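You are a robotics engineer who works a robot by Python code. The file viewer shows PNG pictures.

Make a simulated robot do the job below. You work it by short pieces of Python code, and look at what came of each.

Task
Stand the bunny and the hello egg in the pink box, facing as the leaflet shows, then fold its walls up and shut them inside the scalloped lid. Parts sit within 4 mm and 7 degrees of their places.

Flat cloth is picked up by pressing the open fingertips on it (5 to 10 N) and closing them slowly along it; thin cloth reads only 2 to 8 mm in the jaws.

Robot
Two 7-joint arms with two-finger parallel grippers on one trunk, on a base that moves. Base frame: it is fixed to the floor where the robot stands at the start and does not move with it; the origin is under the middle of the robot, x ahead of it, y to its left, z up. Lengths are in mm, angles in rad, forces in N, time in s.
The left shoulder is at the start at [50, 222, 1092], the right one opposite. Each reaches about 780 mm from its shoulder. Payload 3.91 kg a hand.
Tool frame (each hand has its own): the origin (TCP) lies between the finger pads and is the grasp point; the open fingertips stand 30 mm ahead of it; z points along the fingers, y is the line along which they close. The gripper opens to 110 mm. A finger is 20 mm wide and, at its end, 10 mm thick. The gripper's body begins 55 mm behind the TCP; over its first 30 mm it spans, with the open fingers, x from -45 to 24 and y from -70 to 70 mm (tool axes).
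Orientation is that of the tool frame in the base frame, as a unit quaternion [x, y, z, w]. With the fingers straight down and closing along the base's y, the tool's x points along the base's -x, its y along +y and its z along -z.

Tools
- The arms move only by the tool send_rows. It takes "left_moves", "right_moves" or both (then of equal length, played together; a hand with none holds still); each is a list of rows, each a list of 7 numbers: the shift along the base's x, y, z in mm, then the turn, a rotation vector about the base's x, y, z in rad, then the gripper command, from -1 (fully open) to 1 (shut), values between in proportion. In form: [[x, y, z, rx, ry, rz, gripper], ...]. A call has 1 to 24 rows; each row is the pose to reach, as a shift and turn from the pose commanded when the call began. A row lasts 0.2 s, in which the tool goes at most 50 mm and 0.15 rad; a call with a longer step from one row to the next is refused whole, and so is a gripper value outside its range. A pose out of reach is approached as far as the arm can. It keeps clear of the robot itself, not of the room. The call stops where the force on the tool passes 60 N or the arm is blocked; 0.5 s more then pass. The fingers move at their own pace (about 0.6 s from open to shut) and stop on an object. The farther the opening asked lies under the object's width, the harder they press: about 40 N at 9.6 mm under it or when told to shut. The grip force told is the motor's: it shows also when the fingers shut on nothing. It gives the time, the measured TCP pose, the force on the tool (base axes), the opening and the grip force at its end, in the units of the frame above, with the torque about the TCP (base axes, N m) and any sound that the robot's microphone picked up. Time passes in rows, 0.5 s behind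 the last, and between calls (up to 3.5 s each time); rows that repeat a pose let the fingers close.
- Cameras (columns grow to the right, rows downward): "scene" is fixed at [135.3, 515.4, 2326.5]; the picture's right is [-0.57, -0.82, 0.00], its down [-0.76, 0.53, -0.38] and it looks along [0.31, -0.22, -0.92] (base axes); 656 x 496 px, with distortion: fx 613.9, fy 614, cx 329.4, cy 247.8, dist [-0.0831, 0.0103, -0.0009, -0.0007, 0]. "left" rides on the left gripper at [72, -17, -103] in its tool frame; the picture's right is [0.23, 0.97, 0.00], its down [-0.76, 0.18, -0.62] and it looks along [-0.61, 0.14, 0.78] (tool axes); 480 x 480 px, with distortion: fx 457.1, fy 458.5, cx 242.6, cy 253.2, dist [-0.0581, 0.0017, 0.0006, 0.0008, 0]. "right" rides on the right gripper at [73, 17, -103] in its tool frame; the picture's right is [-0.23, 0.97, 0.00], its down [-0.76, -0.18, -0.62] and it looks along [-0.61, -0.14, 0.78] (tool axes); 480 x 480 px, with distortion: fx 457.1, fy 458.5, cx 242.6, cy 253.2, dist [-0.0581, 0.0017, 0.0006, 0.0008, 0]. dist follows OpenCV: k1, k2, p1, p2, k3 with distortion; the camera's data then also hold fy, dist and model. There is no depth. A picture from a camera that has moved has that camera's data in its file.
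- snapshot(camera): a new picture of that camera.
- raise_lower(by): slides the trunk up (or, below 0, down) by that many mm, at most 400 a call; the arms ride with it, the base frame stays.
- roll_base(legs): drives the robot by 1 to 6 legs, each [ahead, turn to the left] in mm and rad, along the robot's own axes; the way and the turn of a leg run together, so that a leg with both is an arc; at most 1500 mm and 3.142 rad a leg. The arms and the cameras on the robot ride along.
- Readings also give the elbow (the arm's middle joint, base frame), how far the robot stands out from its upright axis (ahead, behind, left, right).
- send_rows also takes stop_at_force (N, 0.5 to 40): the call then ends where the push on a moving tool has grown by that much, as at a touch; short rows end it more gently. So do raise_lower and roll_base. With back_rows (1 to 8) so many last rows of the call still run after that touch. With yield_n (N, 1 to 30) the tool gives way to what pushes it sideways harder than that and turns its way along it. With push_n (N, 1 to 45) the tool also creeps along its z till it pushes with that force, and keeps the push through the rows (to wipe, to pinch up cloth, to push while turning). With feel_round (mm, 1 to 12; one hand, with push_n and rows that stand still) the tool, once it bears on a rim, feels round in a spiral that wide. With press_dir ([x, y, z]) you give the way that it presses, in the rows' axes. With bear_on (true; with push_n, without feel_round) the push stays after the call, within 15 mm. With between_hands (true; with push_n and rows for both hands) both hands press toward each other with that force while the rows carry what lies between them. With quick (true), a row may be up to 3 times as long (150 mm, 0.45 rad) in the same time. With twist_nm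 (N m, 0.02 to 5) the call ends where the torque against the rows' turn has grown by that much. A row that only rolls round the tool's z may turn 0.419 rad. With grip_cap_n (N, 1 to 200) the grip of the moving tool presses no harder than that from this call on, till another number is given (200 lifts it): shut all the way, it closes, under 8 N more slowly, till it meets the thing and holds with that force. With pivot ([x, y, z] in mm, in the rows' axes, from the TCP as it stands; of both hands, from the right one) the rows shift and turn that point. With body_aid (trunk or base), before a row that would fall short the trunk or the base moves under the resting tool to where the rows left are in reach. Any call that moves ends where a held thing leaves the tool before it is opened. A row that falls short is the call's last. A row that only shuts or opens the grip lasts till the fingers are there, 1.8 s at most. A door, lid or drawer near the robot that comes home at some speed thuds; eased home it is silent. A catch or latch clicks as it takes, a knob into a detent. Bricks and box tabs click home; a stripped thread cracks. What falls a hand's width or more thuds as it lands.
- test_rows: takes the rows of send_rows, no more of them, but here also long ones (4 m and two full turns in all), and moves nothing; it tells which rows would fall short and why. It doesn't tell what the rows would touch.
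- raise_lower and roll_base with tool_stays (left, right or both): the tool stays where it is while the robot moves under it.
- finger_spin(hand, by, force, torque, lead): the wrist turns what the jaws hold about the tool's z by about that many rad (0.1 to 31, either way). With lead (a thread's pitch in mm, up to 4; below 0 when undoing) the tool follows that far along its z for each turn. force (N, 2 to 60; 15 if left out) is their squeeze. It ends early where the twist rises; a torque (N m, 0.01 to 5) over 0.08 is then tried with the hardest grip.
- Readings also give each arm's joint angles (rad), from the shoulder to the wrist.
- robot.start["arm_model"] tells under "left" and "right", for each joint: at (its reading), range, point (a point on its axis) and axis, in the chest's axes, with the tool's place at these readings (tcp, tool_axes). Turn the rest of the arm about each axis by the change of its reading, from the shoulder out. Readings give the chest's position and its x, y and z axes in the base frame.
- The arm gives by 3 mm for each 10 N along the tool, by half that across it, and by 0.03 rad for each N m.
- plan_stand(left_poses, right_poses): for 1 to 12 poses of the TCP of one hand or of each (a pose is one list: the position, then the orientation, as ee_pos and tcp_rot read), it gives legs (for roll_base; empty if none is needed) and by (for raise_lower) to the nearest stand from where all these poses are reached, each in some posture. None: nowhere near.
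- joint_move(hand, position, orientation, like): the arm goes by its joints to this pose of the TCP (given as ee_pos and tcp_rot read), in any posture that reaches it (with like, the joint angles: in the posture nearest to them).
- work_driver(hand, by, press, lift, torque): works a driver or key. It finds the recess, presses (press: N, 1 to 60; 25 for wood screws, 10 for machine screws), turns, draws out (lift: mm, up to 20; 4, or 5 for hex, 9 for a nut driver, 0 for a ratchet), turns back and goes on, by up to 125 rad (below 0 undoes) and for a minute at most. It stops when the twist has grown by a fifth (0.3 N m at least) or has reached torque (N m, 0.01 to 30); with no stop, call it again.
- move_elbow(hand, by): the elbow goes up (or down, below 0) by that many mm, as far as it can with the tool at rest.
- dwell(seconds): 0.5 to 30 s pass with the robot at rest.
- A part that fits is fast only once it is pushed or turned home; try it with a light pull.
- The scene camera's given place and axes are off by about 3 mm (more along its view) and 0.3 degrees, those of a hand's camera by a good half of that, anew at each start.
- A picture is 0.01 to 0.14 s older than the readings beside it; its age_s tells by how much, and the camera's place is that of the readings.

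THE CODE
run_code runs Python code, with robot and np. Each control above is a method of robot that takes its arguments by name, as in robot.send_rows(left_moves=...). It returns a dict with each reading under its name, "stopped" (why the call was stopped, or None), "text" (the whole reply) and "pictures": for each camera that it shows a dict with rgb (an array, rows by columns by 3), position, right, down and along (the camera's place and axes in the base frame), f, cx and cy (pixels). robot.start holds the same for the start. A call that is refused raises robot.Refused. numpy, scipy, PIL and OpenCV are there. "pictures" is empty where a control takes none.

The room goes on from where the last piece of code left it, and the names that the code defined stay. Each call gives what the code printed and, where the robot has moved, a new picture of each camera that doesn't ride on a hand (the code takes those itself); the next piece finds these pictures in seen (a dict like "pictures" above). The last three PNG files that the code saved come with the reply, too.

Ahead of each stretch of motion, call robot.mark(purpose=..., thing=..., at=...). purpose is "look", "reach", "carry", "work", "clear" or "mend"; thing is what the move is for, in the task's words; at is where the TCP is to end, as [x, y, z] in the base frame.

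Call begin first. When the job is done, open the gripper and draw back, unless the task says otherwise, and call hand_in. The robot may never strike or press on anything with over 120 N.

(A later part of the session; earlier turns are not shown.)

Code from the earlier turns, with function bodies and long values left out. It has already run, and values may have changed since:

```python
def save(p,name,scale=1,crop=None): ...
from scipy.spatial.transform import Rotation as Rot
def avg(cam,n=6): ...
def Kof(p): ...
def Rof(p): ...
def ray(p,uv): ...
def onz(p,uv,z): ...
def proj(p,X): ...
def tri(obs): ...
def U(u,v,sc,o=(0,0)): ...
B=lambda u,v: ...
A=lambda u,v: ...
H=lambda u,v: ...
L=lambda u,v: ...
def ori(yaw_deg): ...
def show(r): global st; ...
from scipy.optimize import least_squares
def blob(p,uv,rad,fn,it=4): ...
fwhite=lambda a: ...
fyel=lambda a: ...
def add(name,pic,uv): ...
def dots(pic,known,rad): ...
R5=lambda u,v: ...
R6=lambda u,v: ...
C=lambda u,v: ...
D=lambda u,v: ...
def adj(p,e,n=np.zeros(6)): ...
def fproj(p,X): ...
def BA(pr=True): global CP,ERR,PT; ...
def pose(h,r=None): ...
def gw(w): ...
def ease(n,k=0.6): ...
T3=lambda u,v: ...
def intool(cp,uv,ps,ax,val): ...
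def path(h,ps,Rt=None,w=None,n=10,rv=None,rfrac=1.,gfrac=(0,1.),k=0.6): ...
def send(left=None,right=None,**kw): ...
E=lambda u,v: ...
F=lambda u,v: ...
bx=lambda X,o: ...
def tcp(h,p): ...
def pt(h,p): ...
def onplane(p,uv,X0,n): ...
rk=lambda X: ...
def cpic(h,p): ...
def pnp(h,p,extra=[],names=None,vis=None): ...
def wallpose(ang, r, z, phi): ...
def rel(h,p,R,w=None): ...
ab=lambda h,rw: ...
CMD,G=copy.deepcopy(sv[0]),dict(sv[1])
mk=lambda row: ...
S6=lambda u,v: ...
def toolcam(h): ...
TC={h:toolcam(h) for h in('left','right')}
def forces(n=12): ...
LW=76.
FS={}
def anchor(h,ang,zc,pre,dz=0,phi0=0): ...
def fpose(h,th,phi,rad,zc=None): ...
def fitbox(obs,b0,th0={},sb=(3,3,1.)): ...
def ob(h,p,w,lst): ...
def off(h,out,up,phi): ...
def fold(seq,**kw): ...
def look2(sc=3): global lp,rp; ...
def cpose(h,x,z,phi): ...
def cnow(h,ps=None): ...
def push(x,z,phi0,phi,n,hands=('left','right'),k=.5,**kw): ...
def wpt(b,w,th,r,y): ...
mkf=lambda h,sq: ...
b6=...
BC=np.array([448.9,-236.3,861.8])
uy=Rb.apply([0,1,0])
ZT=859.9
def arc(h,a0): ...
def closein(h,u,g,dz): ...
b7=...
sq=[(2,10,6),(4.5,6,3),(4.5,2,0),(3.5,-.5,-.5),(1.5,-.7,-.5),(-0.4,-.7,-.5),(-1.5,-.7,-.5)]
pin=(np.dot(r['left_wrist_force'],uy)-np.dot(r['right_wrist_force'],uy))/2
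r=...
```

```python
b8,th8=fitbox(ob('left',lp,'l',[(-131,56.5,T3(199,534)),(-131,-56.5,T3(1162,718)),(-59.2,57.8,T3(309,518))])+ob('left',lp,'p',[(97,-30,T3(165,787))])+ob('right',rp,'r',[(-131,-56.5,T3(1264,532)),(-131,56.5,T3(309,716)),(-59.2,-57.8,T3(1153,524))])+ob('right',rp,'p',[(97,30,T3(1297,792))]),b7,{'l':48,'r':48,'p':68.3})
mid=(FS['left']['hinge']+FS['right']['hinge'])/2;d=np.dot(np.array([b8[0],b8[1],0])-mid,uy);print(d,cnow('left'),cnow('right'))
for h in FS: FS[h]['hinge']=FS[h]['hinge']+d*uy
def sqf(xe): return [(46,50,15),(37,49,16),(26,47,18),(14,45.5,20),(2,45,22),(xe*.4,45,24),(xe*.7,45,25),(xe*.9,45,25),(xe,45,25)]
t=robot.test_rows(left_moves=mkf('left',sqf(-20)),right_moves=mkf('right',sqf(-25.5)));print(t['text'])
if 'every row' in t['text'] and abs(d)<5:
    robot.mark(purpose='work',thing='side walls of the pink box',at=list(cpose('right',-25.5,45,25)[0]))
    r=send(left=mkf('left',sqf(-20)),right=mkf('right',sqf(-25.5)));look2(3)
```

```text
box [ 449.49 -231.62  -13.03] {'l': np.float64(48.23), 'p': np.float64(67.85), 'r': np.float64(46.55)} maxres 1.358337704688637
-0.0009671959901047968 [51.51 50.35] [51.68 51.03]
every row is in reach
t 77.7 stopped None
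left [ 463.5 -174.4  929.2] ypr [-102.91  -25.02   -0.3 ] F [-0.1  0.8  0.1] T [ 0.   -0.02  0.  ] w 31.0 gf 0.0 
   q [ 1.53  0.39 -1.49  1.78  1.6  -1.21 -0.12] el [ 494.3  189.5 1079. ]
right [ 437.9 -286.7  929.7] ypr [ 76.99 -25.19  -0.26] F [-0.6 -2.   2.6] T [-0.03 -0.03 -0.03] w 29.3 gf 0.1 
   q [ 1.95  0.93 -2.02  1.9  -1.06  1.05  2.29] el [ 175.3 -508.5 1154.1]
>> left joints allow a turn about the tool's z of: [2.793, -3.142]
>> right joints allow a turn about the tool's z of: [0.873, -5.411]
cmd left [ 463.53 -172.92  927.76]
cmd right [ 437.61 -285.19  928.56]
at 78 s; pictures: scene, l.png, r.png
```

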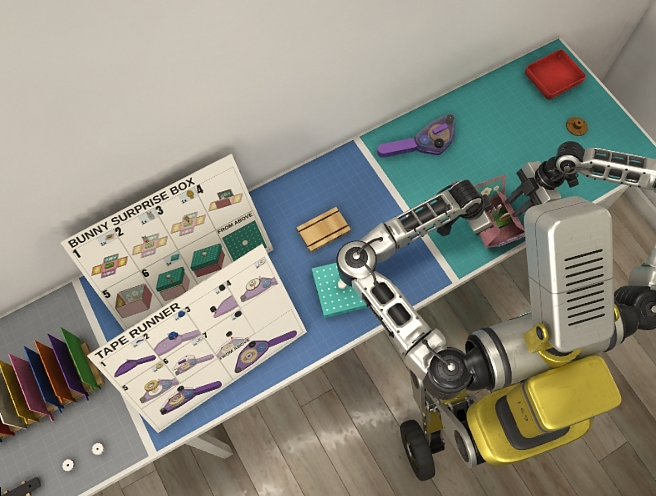

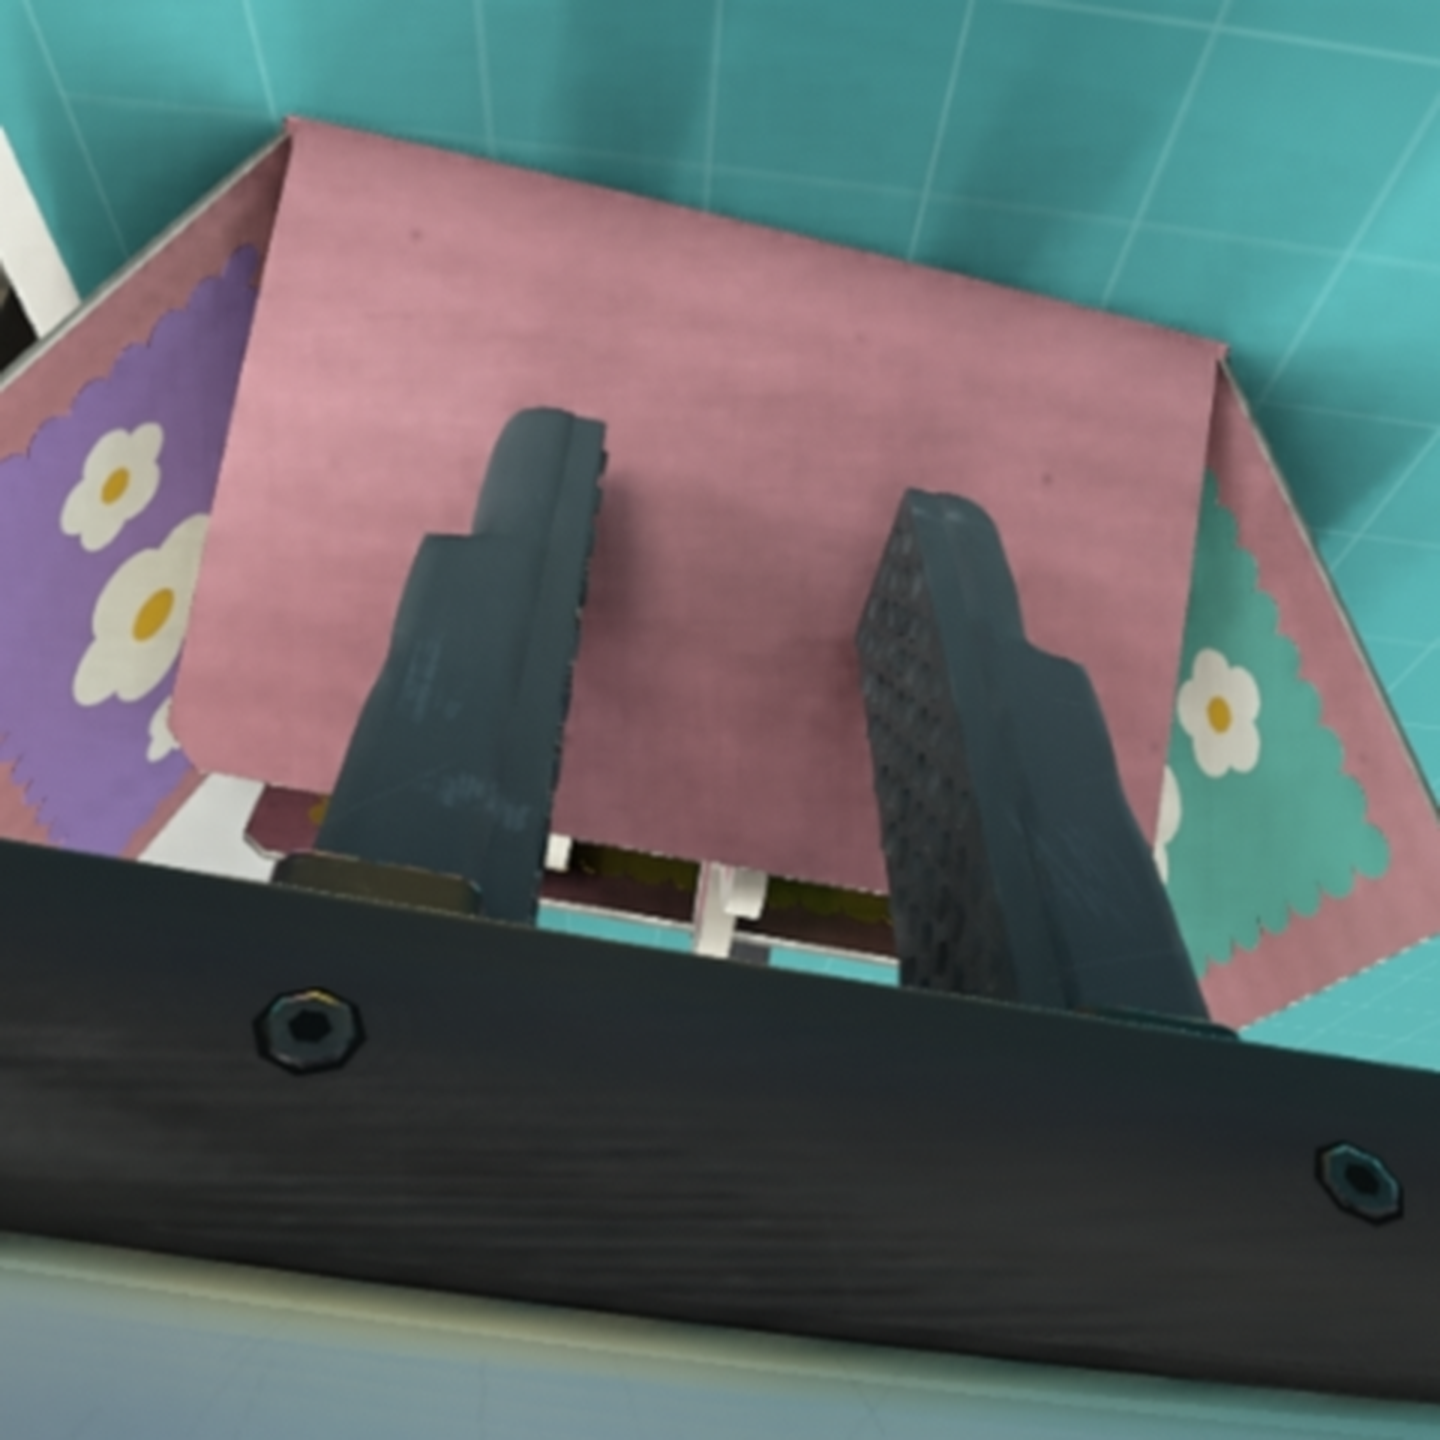

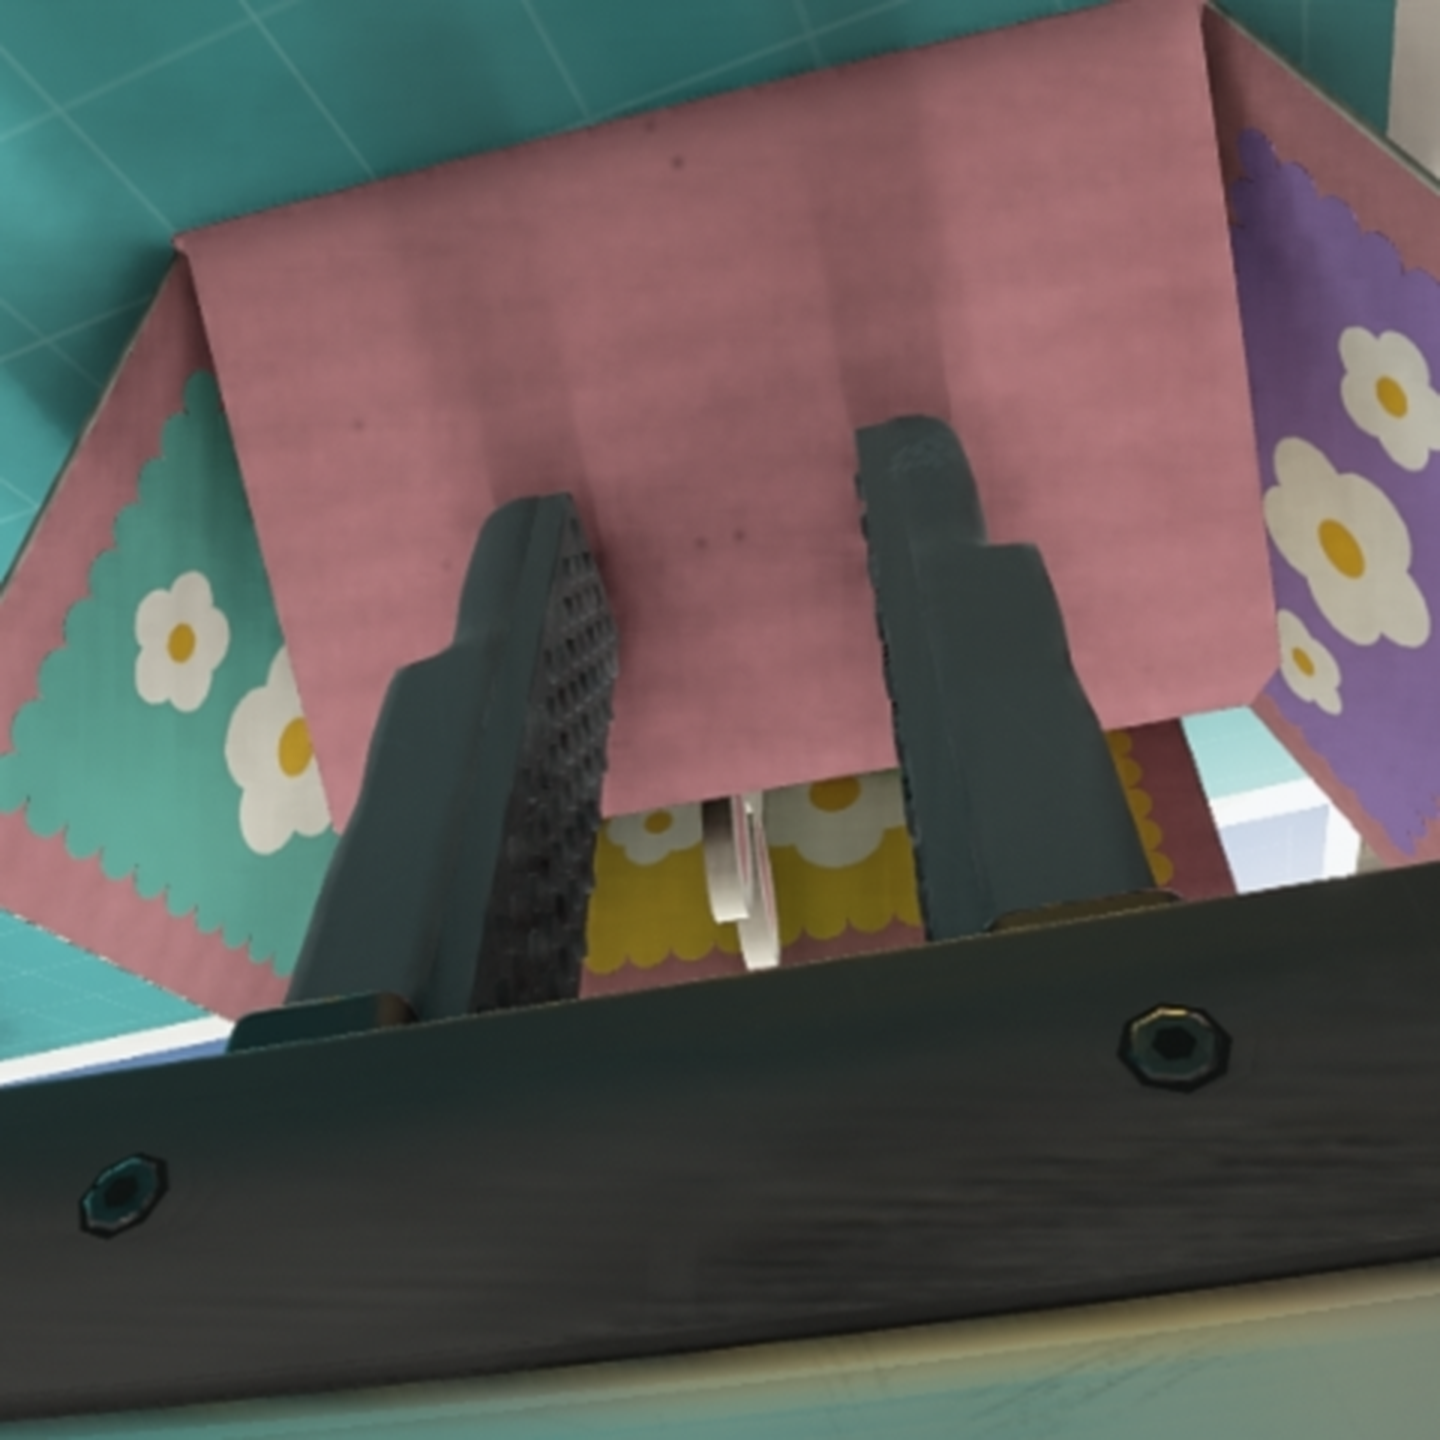

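```python
b9,th9=fitbox(ob('left',lp,'l',[(-131,56.5,T3(167,729)),(-135.1,52.2,T3(197,770)),(-59.2,57.8,T3(298,118)),(-59.2,-57.8,T3(1219,344))])+ob('left',lp,'p',[(97,-30,T3(115,487)),(97,0,T3(154,615))])+ob('left',lp,'t',[(97,30,T3(1219,714))])
+ob('right',rp,'r',[(-131,-56.5,T3(1281,668)),(-135.1,-52.2,T3(1252,705)),(-59.2,57.8,T3(184,235))])+ob('right',rp,'p',[(97,30,T3(1392,398)),(97,0,T3(1341,549)),(97,-30,T3(1303,661))])+ob('right',rp,'t',[(97,-30,T3(181,643))]),b8,{'l':115,'r':120,'p':68,'t':70})
LC=np.mean([PT[k] for k in('d00','d06','d60','d66')],0);v=PT['d60']+PT['d66']-PT['d00']-PT['d06'];v2=PT['d06']+PT['d66']-PT['d00']-PT['d60']
LY=(np.degrees(np.arctan2(v[1],v[0]))+np.degrees(np.arctan2(v2[1],v2[0]))-90)/2;print(LC,LY);Rl0=Rot.from_euler('z',LY,degrees=True)
Q=lambda u,v:U(u,v,6,(125,135))
for uv in[Q(558,168),Q(1353,640),Q(88,832)]:print(Rl0.inv().apply(onz(CP['l0'],uv,LC[2])-LC))
for z in(896,898,900,902):print(z,onz(CP['l0'],Q(703,820),z)-LC,np.linalg.norm(onz(CP['l0'],Q(618,818),z)-onz(CP['l0'],Q(788,822),z)))
for z in(858,860,862):print(z,Rl0.inv().apply(onz(CP['l0'],Q(566,85),z)-LC))
BC=np.array([b9[0],b9[1],861.8]);BY=b9[2];Rb=Rot.from_euler('z',BY,degrees=True)
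out=[(-12,45,25),(4,45,24),(22,46,22),(42,50,20)]
kn=np.array([LC[0],LC[1],948])
Lt=[cpose('left',*out[-1]),(np.array([500,30,960]),ori(-85)),(kn,ori(LY-45))]
Rt=[cpose('right',*out[-1]),wallpose(BY-68,118,ZT+46,32),wallpose(BY-45,108,ZT+43,42)]
t=robot.test_rows(left_moves=[rel('left',*q,50) for q in Lt],right_moves=[rel('right',*q,50) for q in Rt]);print(t['text'])
```

```text
box [ 447.46 -238.58  -13.34] {'l': np.float64(109.22), 'p': np.float64(67.6), 'r': np.float64(125.03), 't': np.float64(68.96)} maxres 3.0540242010563645
[528.02 204.66 884.2 ] -20.73578776408708
[-62.99 -62.77   0.  ]
[-63.32  63.15   0.  ]
[ 62.52 -63.24   0.  ]
896 [ 4.09  1.16 11.8 ] 23.089631531728095
898 [ 2.41  0.77 13.8 ] 22.92601050515649
900 [ 0.73  0.37 15.8 ] 22.762389478584897
902 [-0.94 -0.02 17.8 ] 22.598768452013246
858 [-61.35 -61.84 -26.2 ]
860 [-62.2  -62.28 -24.2 ]
862 [-63.06 -62.73 -22.2 ]
every row is in reach
at 78 s; pictures: scene
```

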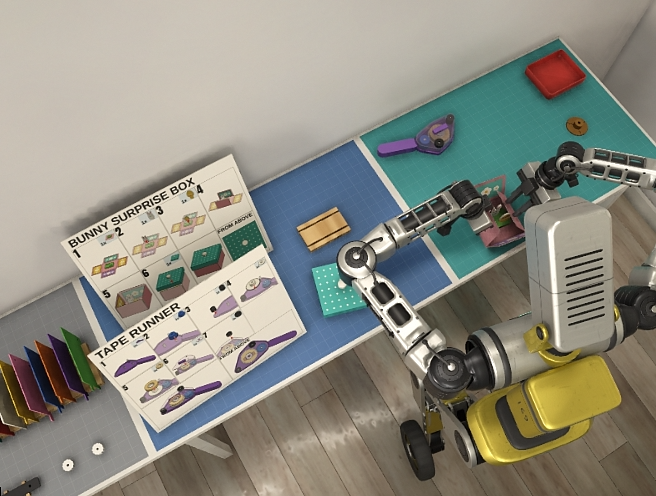

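```python
robot.mark(purpose='work',thing='side walls of the pink box',at=list(cpose('left',-26,45,25)[0]))
r=send(left=mkf('left',[(-23.5,45,25),(-26,44.5,25)]))
l27=avg('left',3)
robot.mark(purpose='clear',thing='side walls of the pink box',at=list(cpose('right',46,50,20)[0]))
r=send(left=mkf('left',[(-20,45,25),(-7,45,25),(9,45,24),(26,47,22),(38,50,20)]),right=mkf('right',[(-19,45,25),(-5,45,25),(12,45,24),(31,47,22),(46,50,20)]))
l28=avg('left',4);r28=avg('right',4)
n=11
Lr=path('left',[[490,-40,950],[520,140,958],kn],ori(LY-45),w=50,n=n)
a0=(CMD['right'][0].copy(),CMD['right'][1]);p0,Rq=wallpose(BY-90,98,ZT+50,20)
Rw=[]
for s in ease(n):
    p,R=wallpose(BY-90+45*s,98+10*s+14*np.sin(np.pi*s),ZT+50-7*s,20+22*s);Rw.append(rel('right',p+(a0[0]-p0)*(1-s),R,30+20*s))
print(a0[0]-p0)
robot.mark(purpose='reach',thing='scalloped lid',at=list(kn))
r=send(left=Lr,right=Rw);look2(3);save(np.hstack([l28['rgb'],r28['rgb']]),'a.png',2)
```

```text
t 78.5 stopped None
left [ 462.7 -179.3  929.1] ypr [-102.81  -25.     -0.32] F [-0.4  0.1  0.3] T [0.02 0.   0.03] w 31.0 gf 0.0 
   q [ 1.53  0.37 -1.49  1.76  1.6  -1.21 -0.12] el [ 498.7  185.6 1077.6]
right [ 437.7 -286.5  929.5] ypr [ 76.99 -25.19  -0.26] F [-0.8 -1.6  2. ] T [ 0.01 -0.01 -0.02] w 29.3 gf 0.1 
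   q [ 1.95  0.93 -2.02  1.9  -1.07  1.05  2.29] el [ 174.6 -511.2 1153.8]
>> left joints allow a turn about the tool's z of: [2.793, -3.142]
cmd left [ 462.18 -178.76  927.26]
t 79.9 stopped None
left [ 474.4 -120.3  937.6] ypr [-103.04  -19.91    0.06] F [0.1 0.4 0.3] T [ 0.01 -0.03 -0.04] w 31.0 gf 0.1 
   q [ 1.58  0.52 -1.5   1.87  1.65 -1.29 -0.16] el [ 492.5  232.3 1095. ]
right [ 423.2 -352.8  935.1] ypr [ 76.86 -20.24   0.12] F [-0.3  0.5  0.6] T [-0.01 -0.04  0.02] w 29.3 gf 0.2 
   q [ 1.99  1.04 -2.03  1.84 -1.1   1.22  2.17] el [ 143.6 -523.  1149.4]
>> left joints allow a turn about the tool's z of: [2.793, -3.142]
>> right joints allow a turn about the tool's z of: [1.047, -5.236]
cmd left [ 476.11 -118.43  934.57]
cmd right [ 422.   -352.83  935.37]
[1.69 0.23 0.7 ]
t 82.7 stopped None
left [529.5 204.5 949.2] ypr [-65.92   0.01  -0.41] F [0.2 0.9 0.5] T [-0.01  0.02 -0.02] w 48.9 gf 0.0 
   q [ 1.65  1.36 -1.5   2.06  1.66 -1.7  -0.14] el [ 361.1  431.9 1099.9]
right [ 519.2 -354.8  917.8] ypr [121.69 -42.42   0.03] F [ 0.1  0.1 -0.7] T [-0.01 -0.01  0.01] w 50.9 gf 0.1 
   q [ 1.6   0.42 -1.87  0.66 -0.73  1.86  0.98] el [ 301.5 -422.7 1097.3]
>> left joints allow a turn about the tool's z of: [2.793, -3.142]
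>> right joints allow a turn about the tool's z of: [2.094, -4.014]
cmd left [528.02 204.66 948.  ]
cmd right [ 518.57 -353.92  918.5 ]
at 83 s; pictures: scene, l.png, r.png, a.png
```

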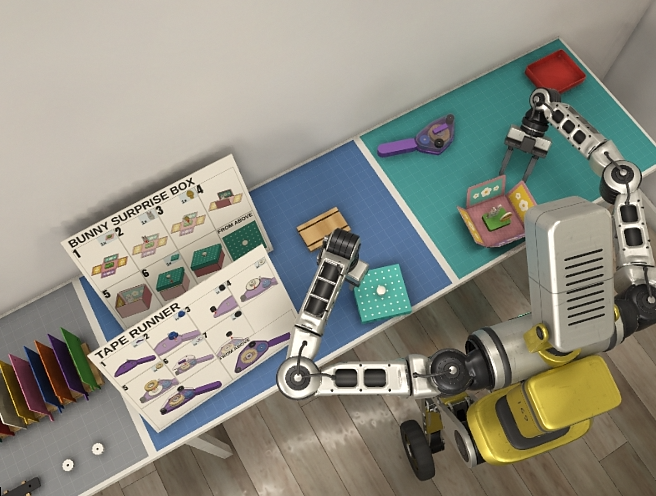

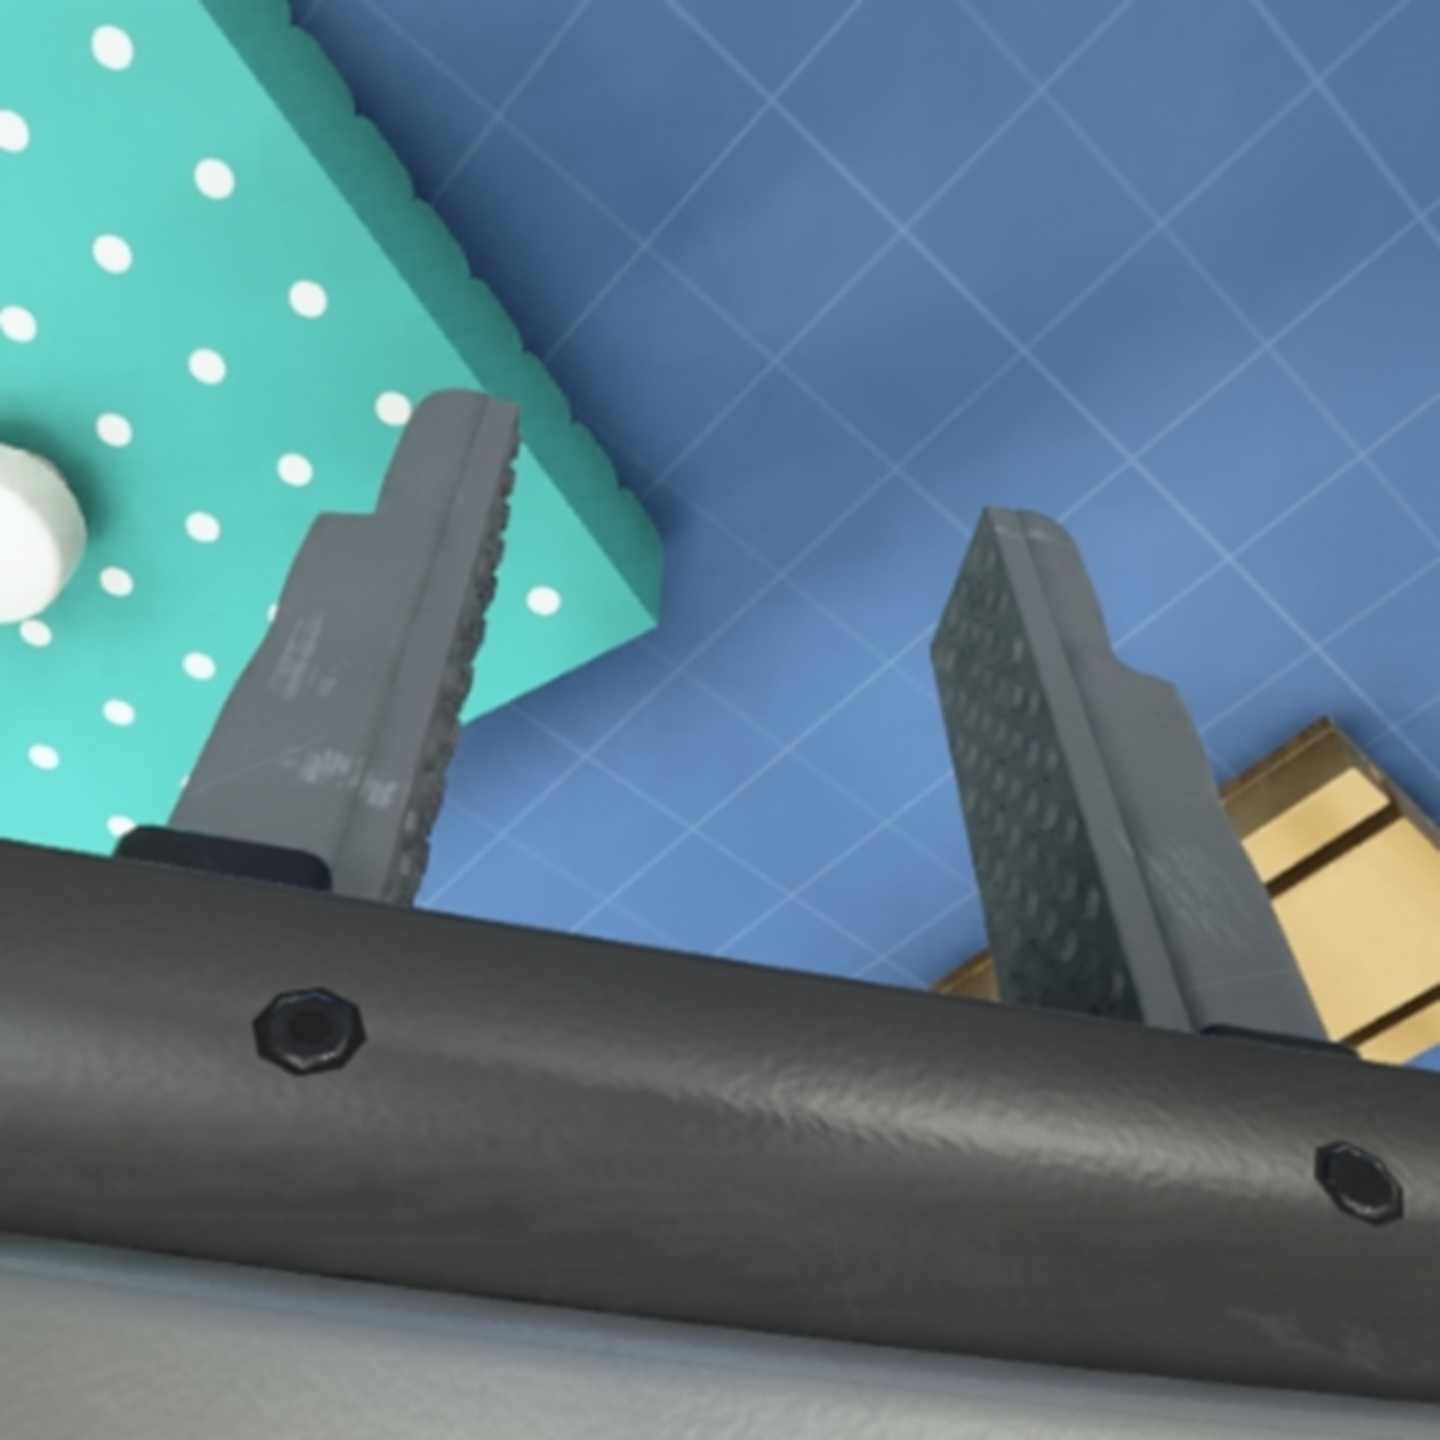

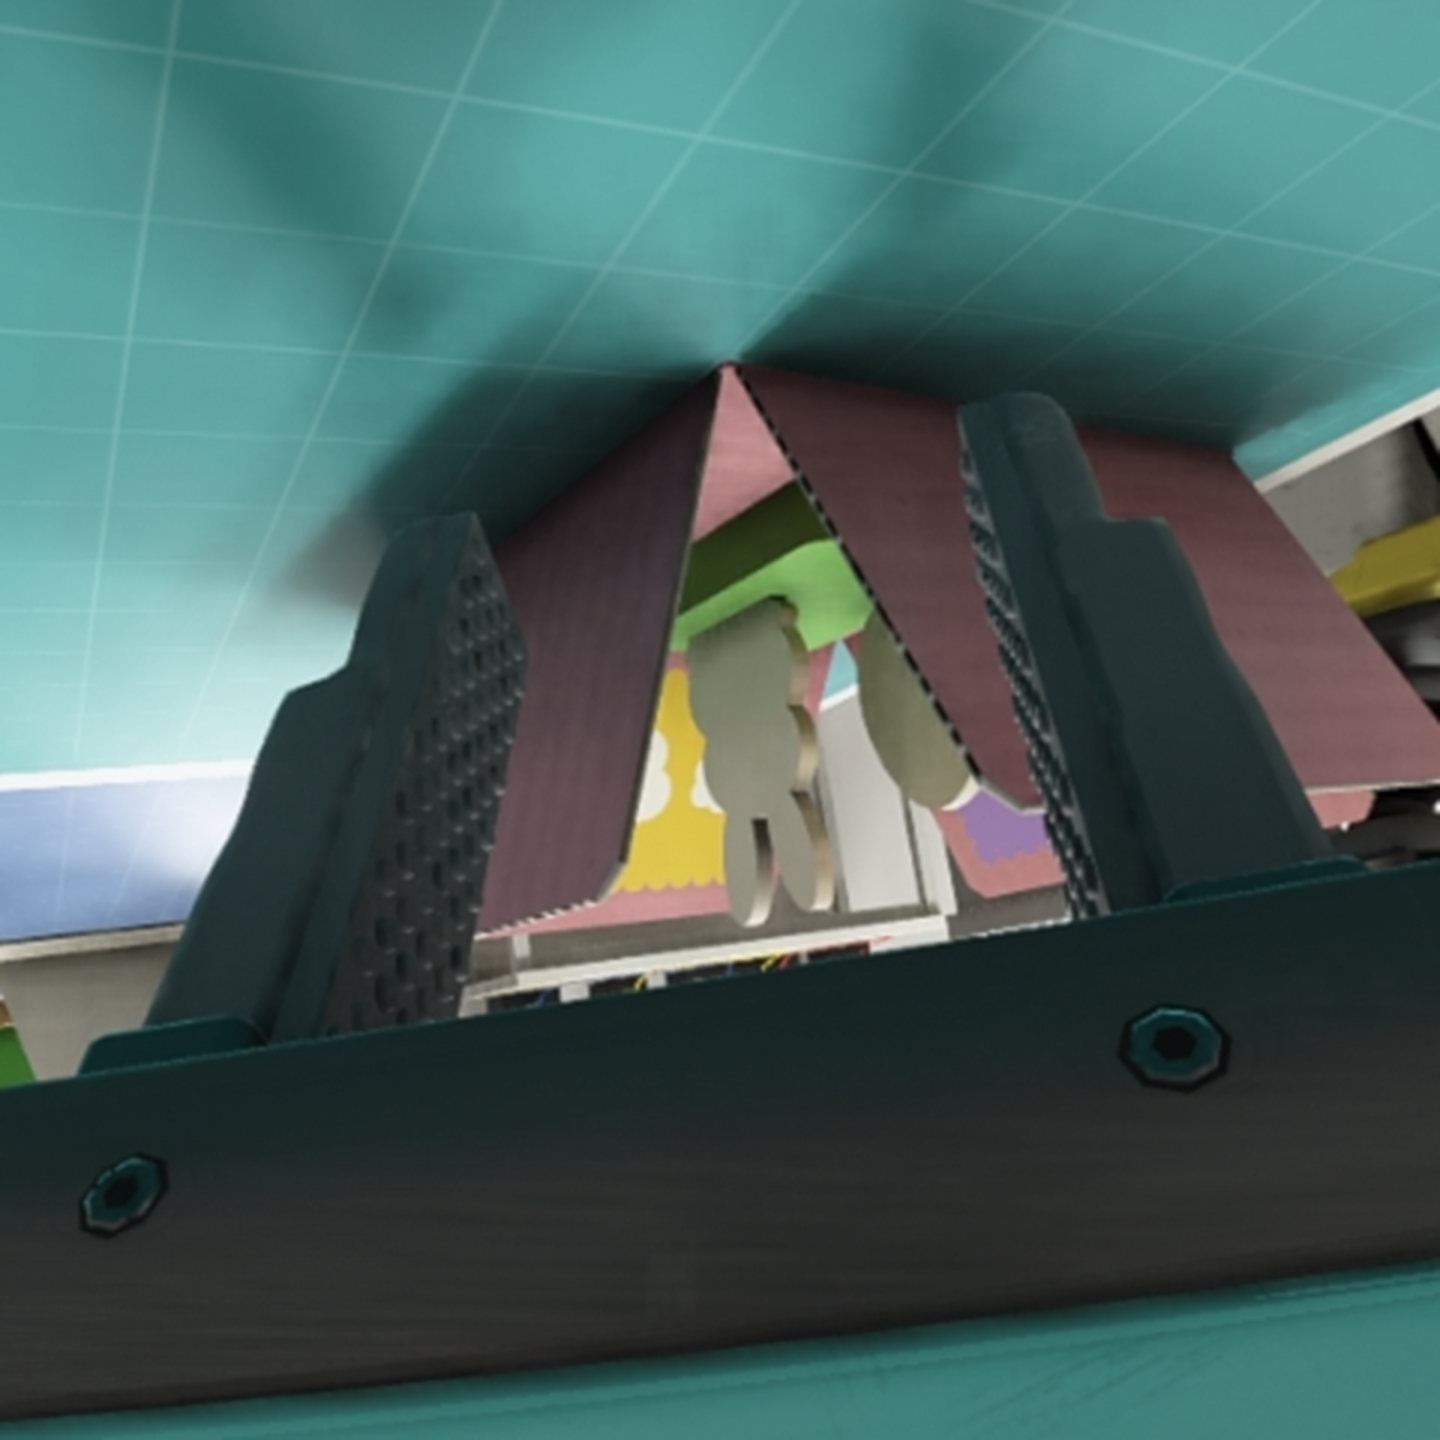

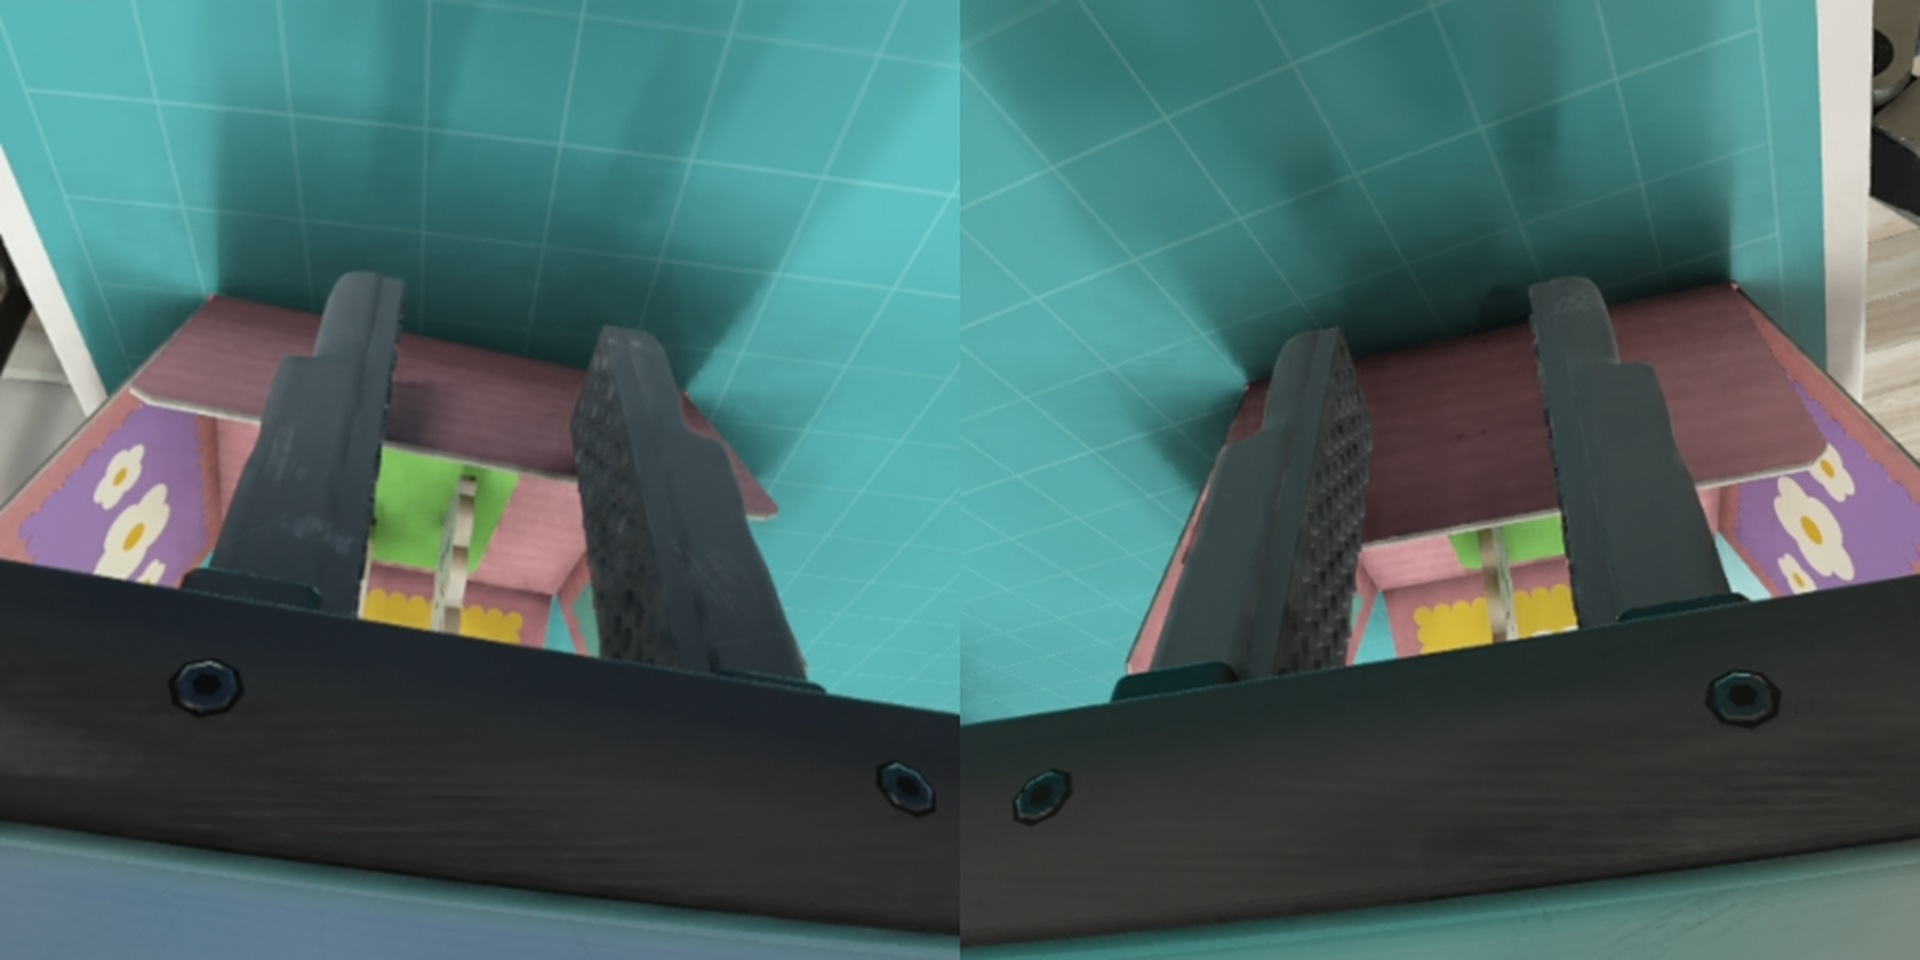

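```python
l29,r29=lp,rp
s29=avg('scene',8);save(s29,'a.png',8,(330,240,450,340));save(s29,'b.png',12,(445,165,550,260))
c=cpic('left',l29)
P=np.array([onz(c,T3(*u),LC[2]) for u in[(112,47),(214,178),(308,299),(393,409),(543,600),(657,624),(112,254),(207,366),(294,469),(114,429),(202,526),(116,581),(199,665),(118,712),(43,756)]]);print(P)
print(onz(CP['s0'],(382,290),901))
```

```text
[[448.31 196.7  884.2 ]
 [464.12 190.29 884.2 ]
 [480.03 183.8  884.2 ]
 [495.8  177.31 884.2 ]
 [527.3  164.62 884.2 ]
 [542.65 171.26 884.2 ]
 [457.73 174.34 884.2 ]
 [473.5  168.   884.2 ]
 [489.25 161.59 884.2 ]
 [467.1  152.31 884.2 ]
 [482.8  145.89 884.2 ]
 [476.46 130.01 884.2 ]
 [492.23 123.71 884.2 ]
 [485.71 107.78 884.2 ]
 [479.31  92.02 884.2 ]]
[456.64 134.92 901.  ]
at 83 s; pictures: a.png, b.png
```

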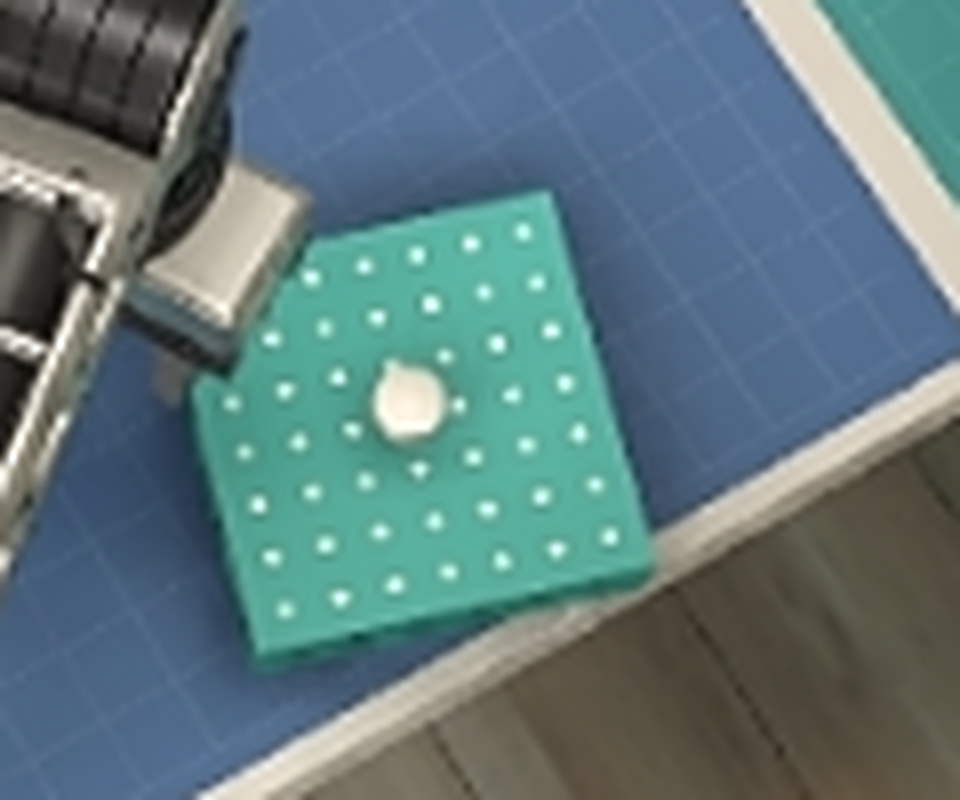

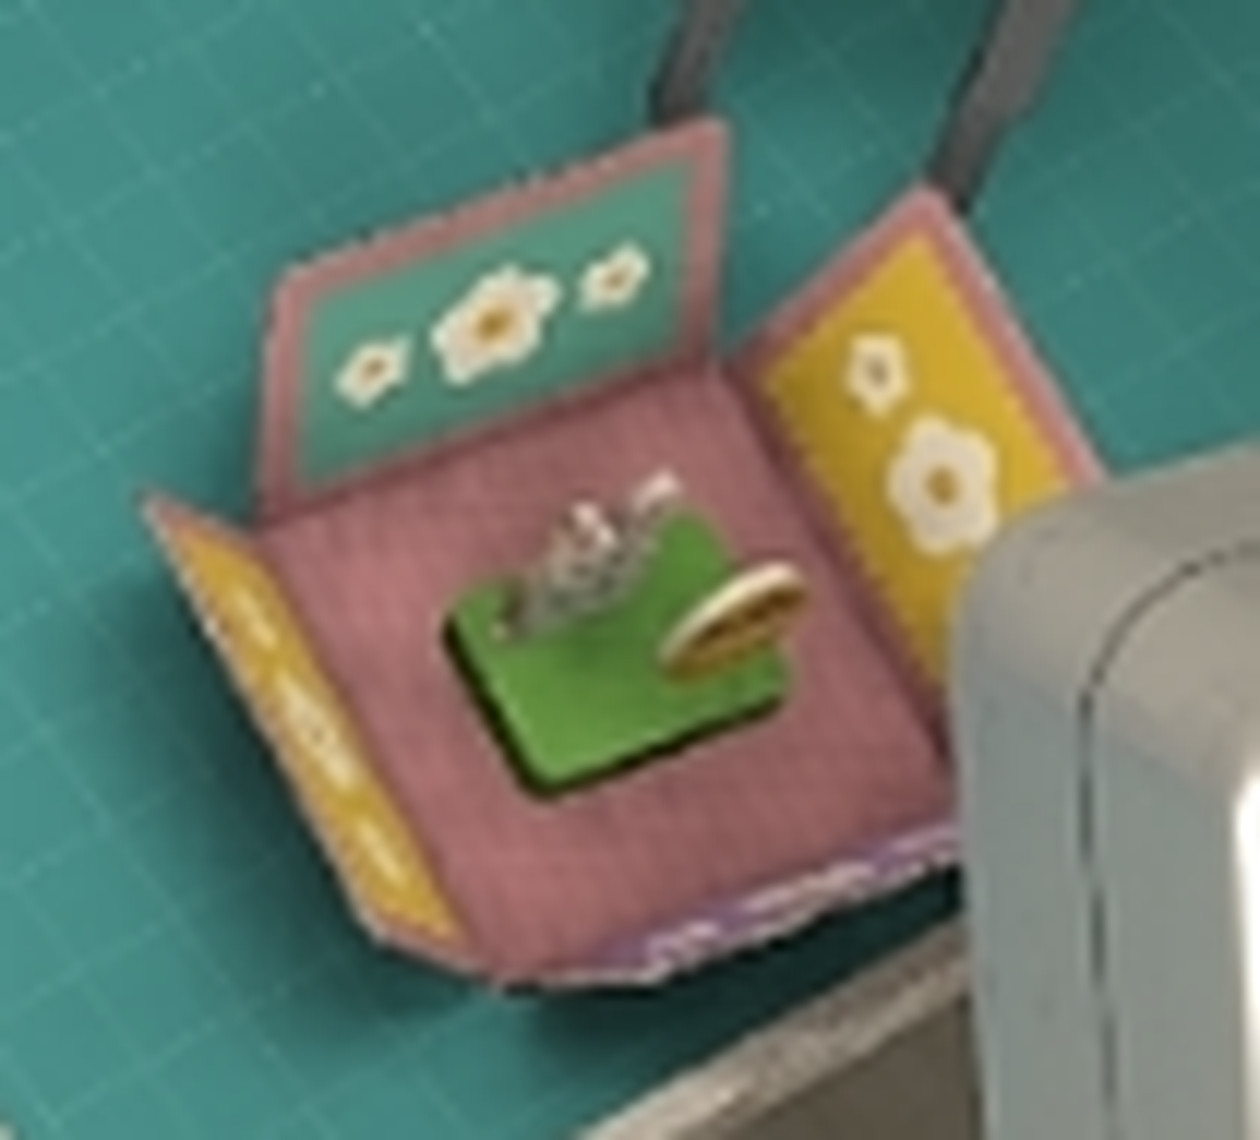

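```python
DP=np.linalg.norm(PT['d60']-PT['d00'])/6;print(DP)
def lidfit(c,p,c0,R0_,flat=True,rad=None):
    # pose of the lid's top centre from its dots
    X=[];uv=[]
    for i in range(7):
        for j in range(7):
            if abs(i-3)+abs(j-3)<=1: continue
            x=np.array([(i-3)*DP,(j-3)*DP,0]);w=c0+R0_.apply(x);u=fproj(c,w)[0];rd=rad or 5.5*c['f']/np.linalg.norm(w-c['position'])
            if not(rd<u[0]<p['rgb'].shape[1]-rd and rd<u[1]<p['rgb'].shape[0]-rd): continue
            q,a=blob(p,u,rd,fwhite)
            if not q or a<60: continue
            ring=np.array([p['rgb'][int(np.clip(q[1]+.8*rd*np.sin(t),0,p['rgb'].shape[0]-1)),int(np.clip(q[0]+.8*rd*np.cos(t),0,p['rgb'].shape[1]-1))] for t in np.arange(0,6.28,.5)]).astype(float)
            if (ring[:,1]-ring[:,0]).min()>40 and np.linalg.norm(q-u)<rd*.8: X.append(x);uv.append(q)
    X=np.array(X);uv=np.array(uv)
    def un(x): return (c0+[x[0],x[1],0],Rot.from_rotvec([0,0,x[2]])*R0_) if flat else (c0+x[:3],Rot.from_rotvec(x[3:])*R0_)
    s=least_squares(lambda x:(fproj(c,un(x)[0]+un(x)[1].apply(X))-uv).ravel(),np.zeros(3 if flat else 6),loss='soft_l1',f_scale=.4)
    print(len(X),'dots, rms',np.sqrt(np.mean(s.fun**2)));return un(s.x)
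LC2,RL2=lidfit(cpic('left',l29),l29,np.array([460.6,136.5,884.2]),Rot.from_euler('z',-22.1,degrees=True));LY2=RL2.as_euler('ZYX',degrees=True)[0];print(LC2,LY2)
a,b_=lidfit(CP['s0'],s29,LC2,RL2,rad=3);print(a,b_.as_euler('ZYX',degrees=True))
g=np.array([*(LC2[:2]*.5+a[:2]*.5),915.8])
robot.mark(purpose='reach',thing='scalloped lid',at=list(g))
r=send(left=path('left',[g+[10,10,25],g+[0.5,0.5,15],g],ori(LY2-45),w=44,n=7,rfrac=.7))
l30=avg('left',4);save(l30,'l.png',3)
a,b_=lidfit(cpic('left',l30),l30,LC2,RL2);print(a,b_.as_euler('ZYX',degrees=True))
ps=pose('left');c_t,R_t=lidfit(TC['left'],l30,ps[1].inv().apply(a-ps[0]),ps[1].inv()*b_,flat=False);print(c_t)
```

```text
17.027597321863162
11 dots, rms 0.12292673732876311
[460.67 136.47 884.2 ] -22.119017288761476
38 dots, rms 0.07010212544130533
[459.24 136.65 884.2 ] [-22.16   0.     0.  ]
t 84.5 stopped None
left [460.1 135.9 916.8] ypr [-67.     0.16   0.03] F [-0.5  0.2  0.7] T [ 0.01  0.   -0.01] w 43.0 gf 0.1 
   q [ 1.62  1.24 -1.57  2.33  1.62 -1.6   0.22] el [ 387.8  417.2 1099.7]
right [ 519.1 -355.1  917.6] ypr [121.69 -42.42   0.03] F [ 0.6  0.6 -0.9] T [-0.02 -0.01  0.01] w 50.9 gf 0.0 
   q [ 1.61  0.42 -1.87  0.67 -0.73  1.86  0.98] el [ 305.8 -421.2 1096.8]
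>> left joints allow a turn about the tool's z of: [3.142, -2.793]
cmd left [459.96 136.56 915.8 ]
28 dots, rms 0.6110431563004958
[458.28 136.51 884.2 ] [-22.23   0.     0.  ]
27 dots, rms 0.05335000395627146
[ 0.67 -1.93 33.15]
at 85 s; pictures: scene, l.png
```

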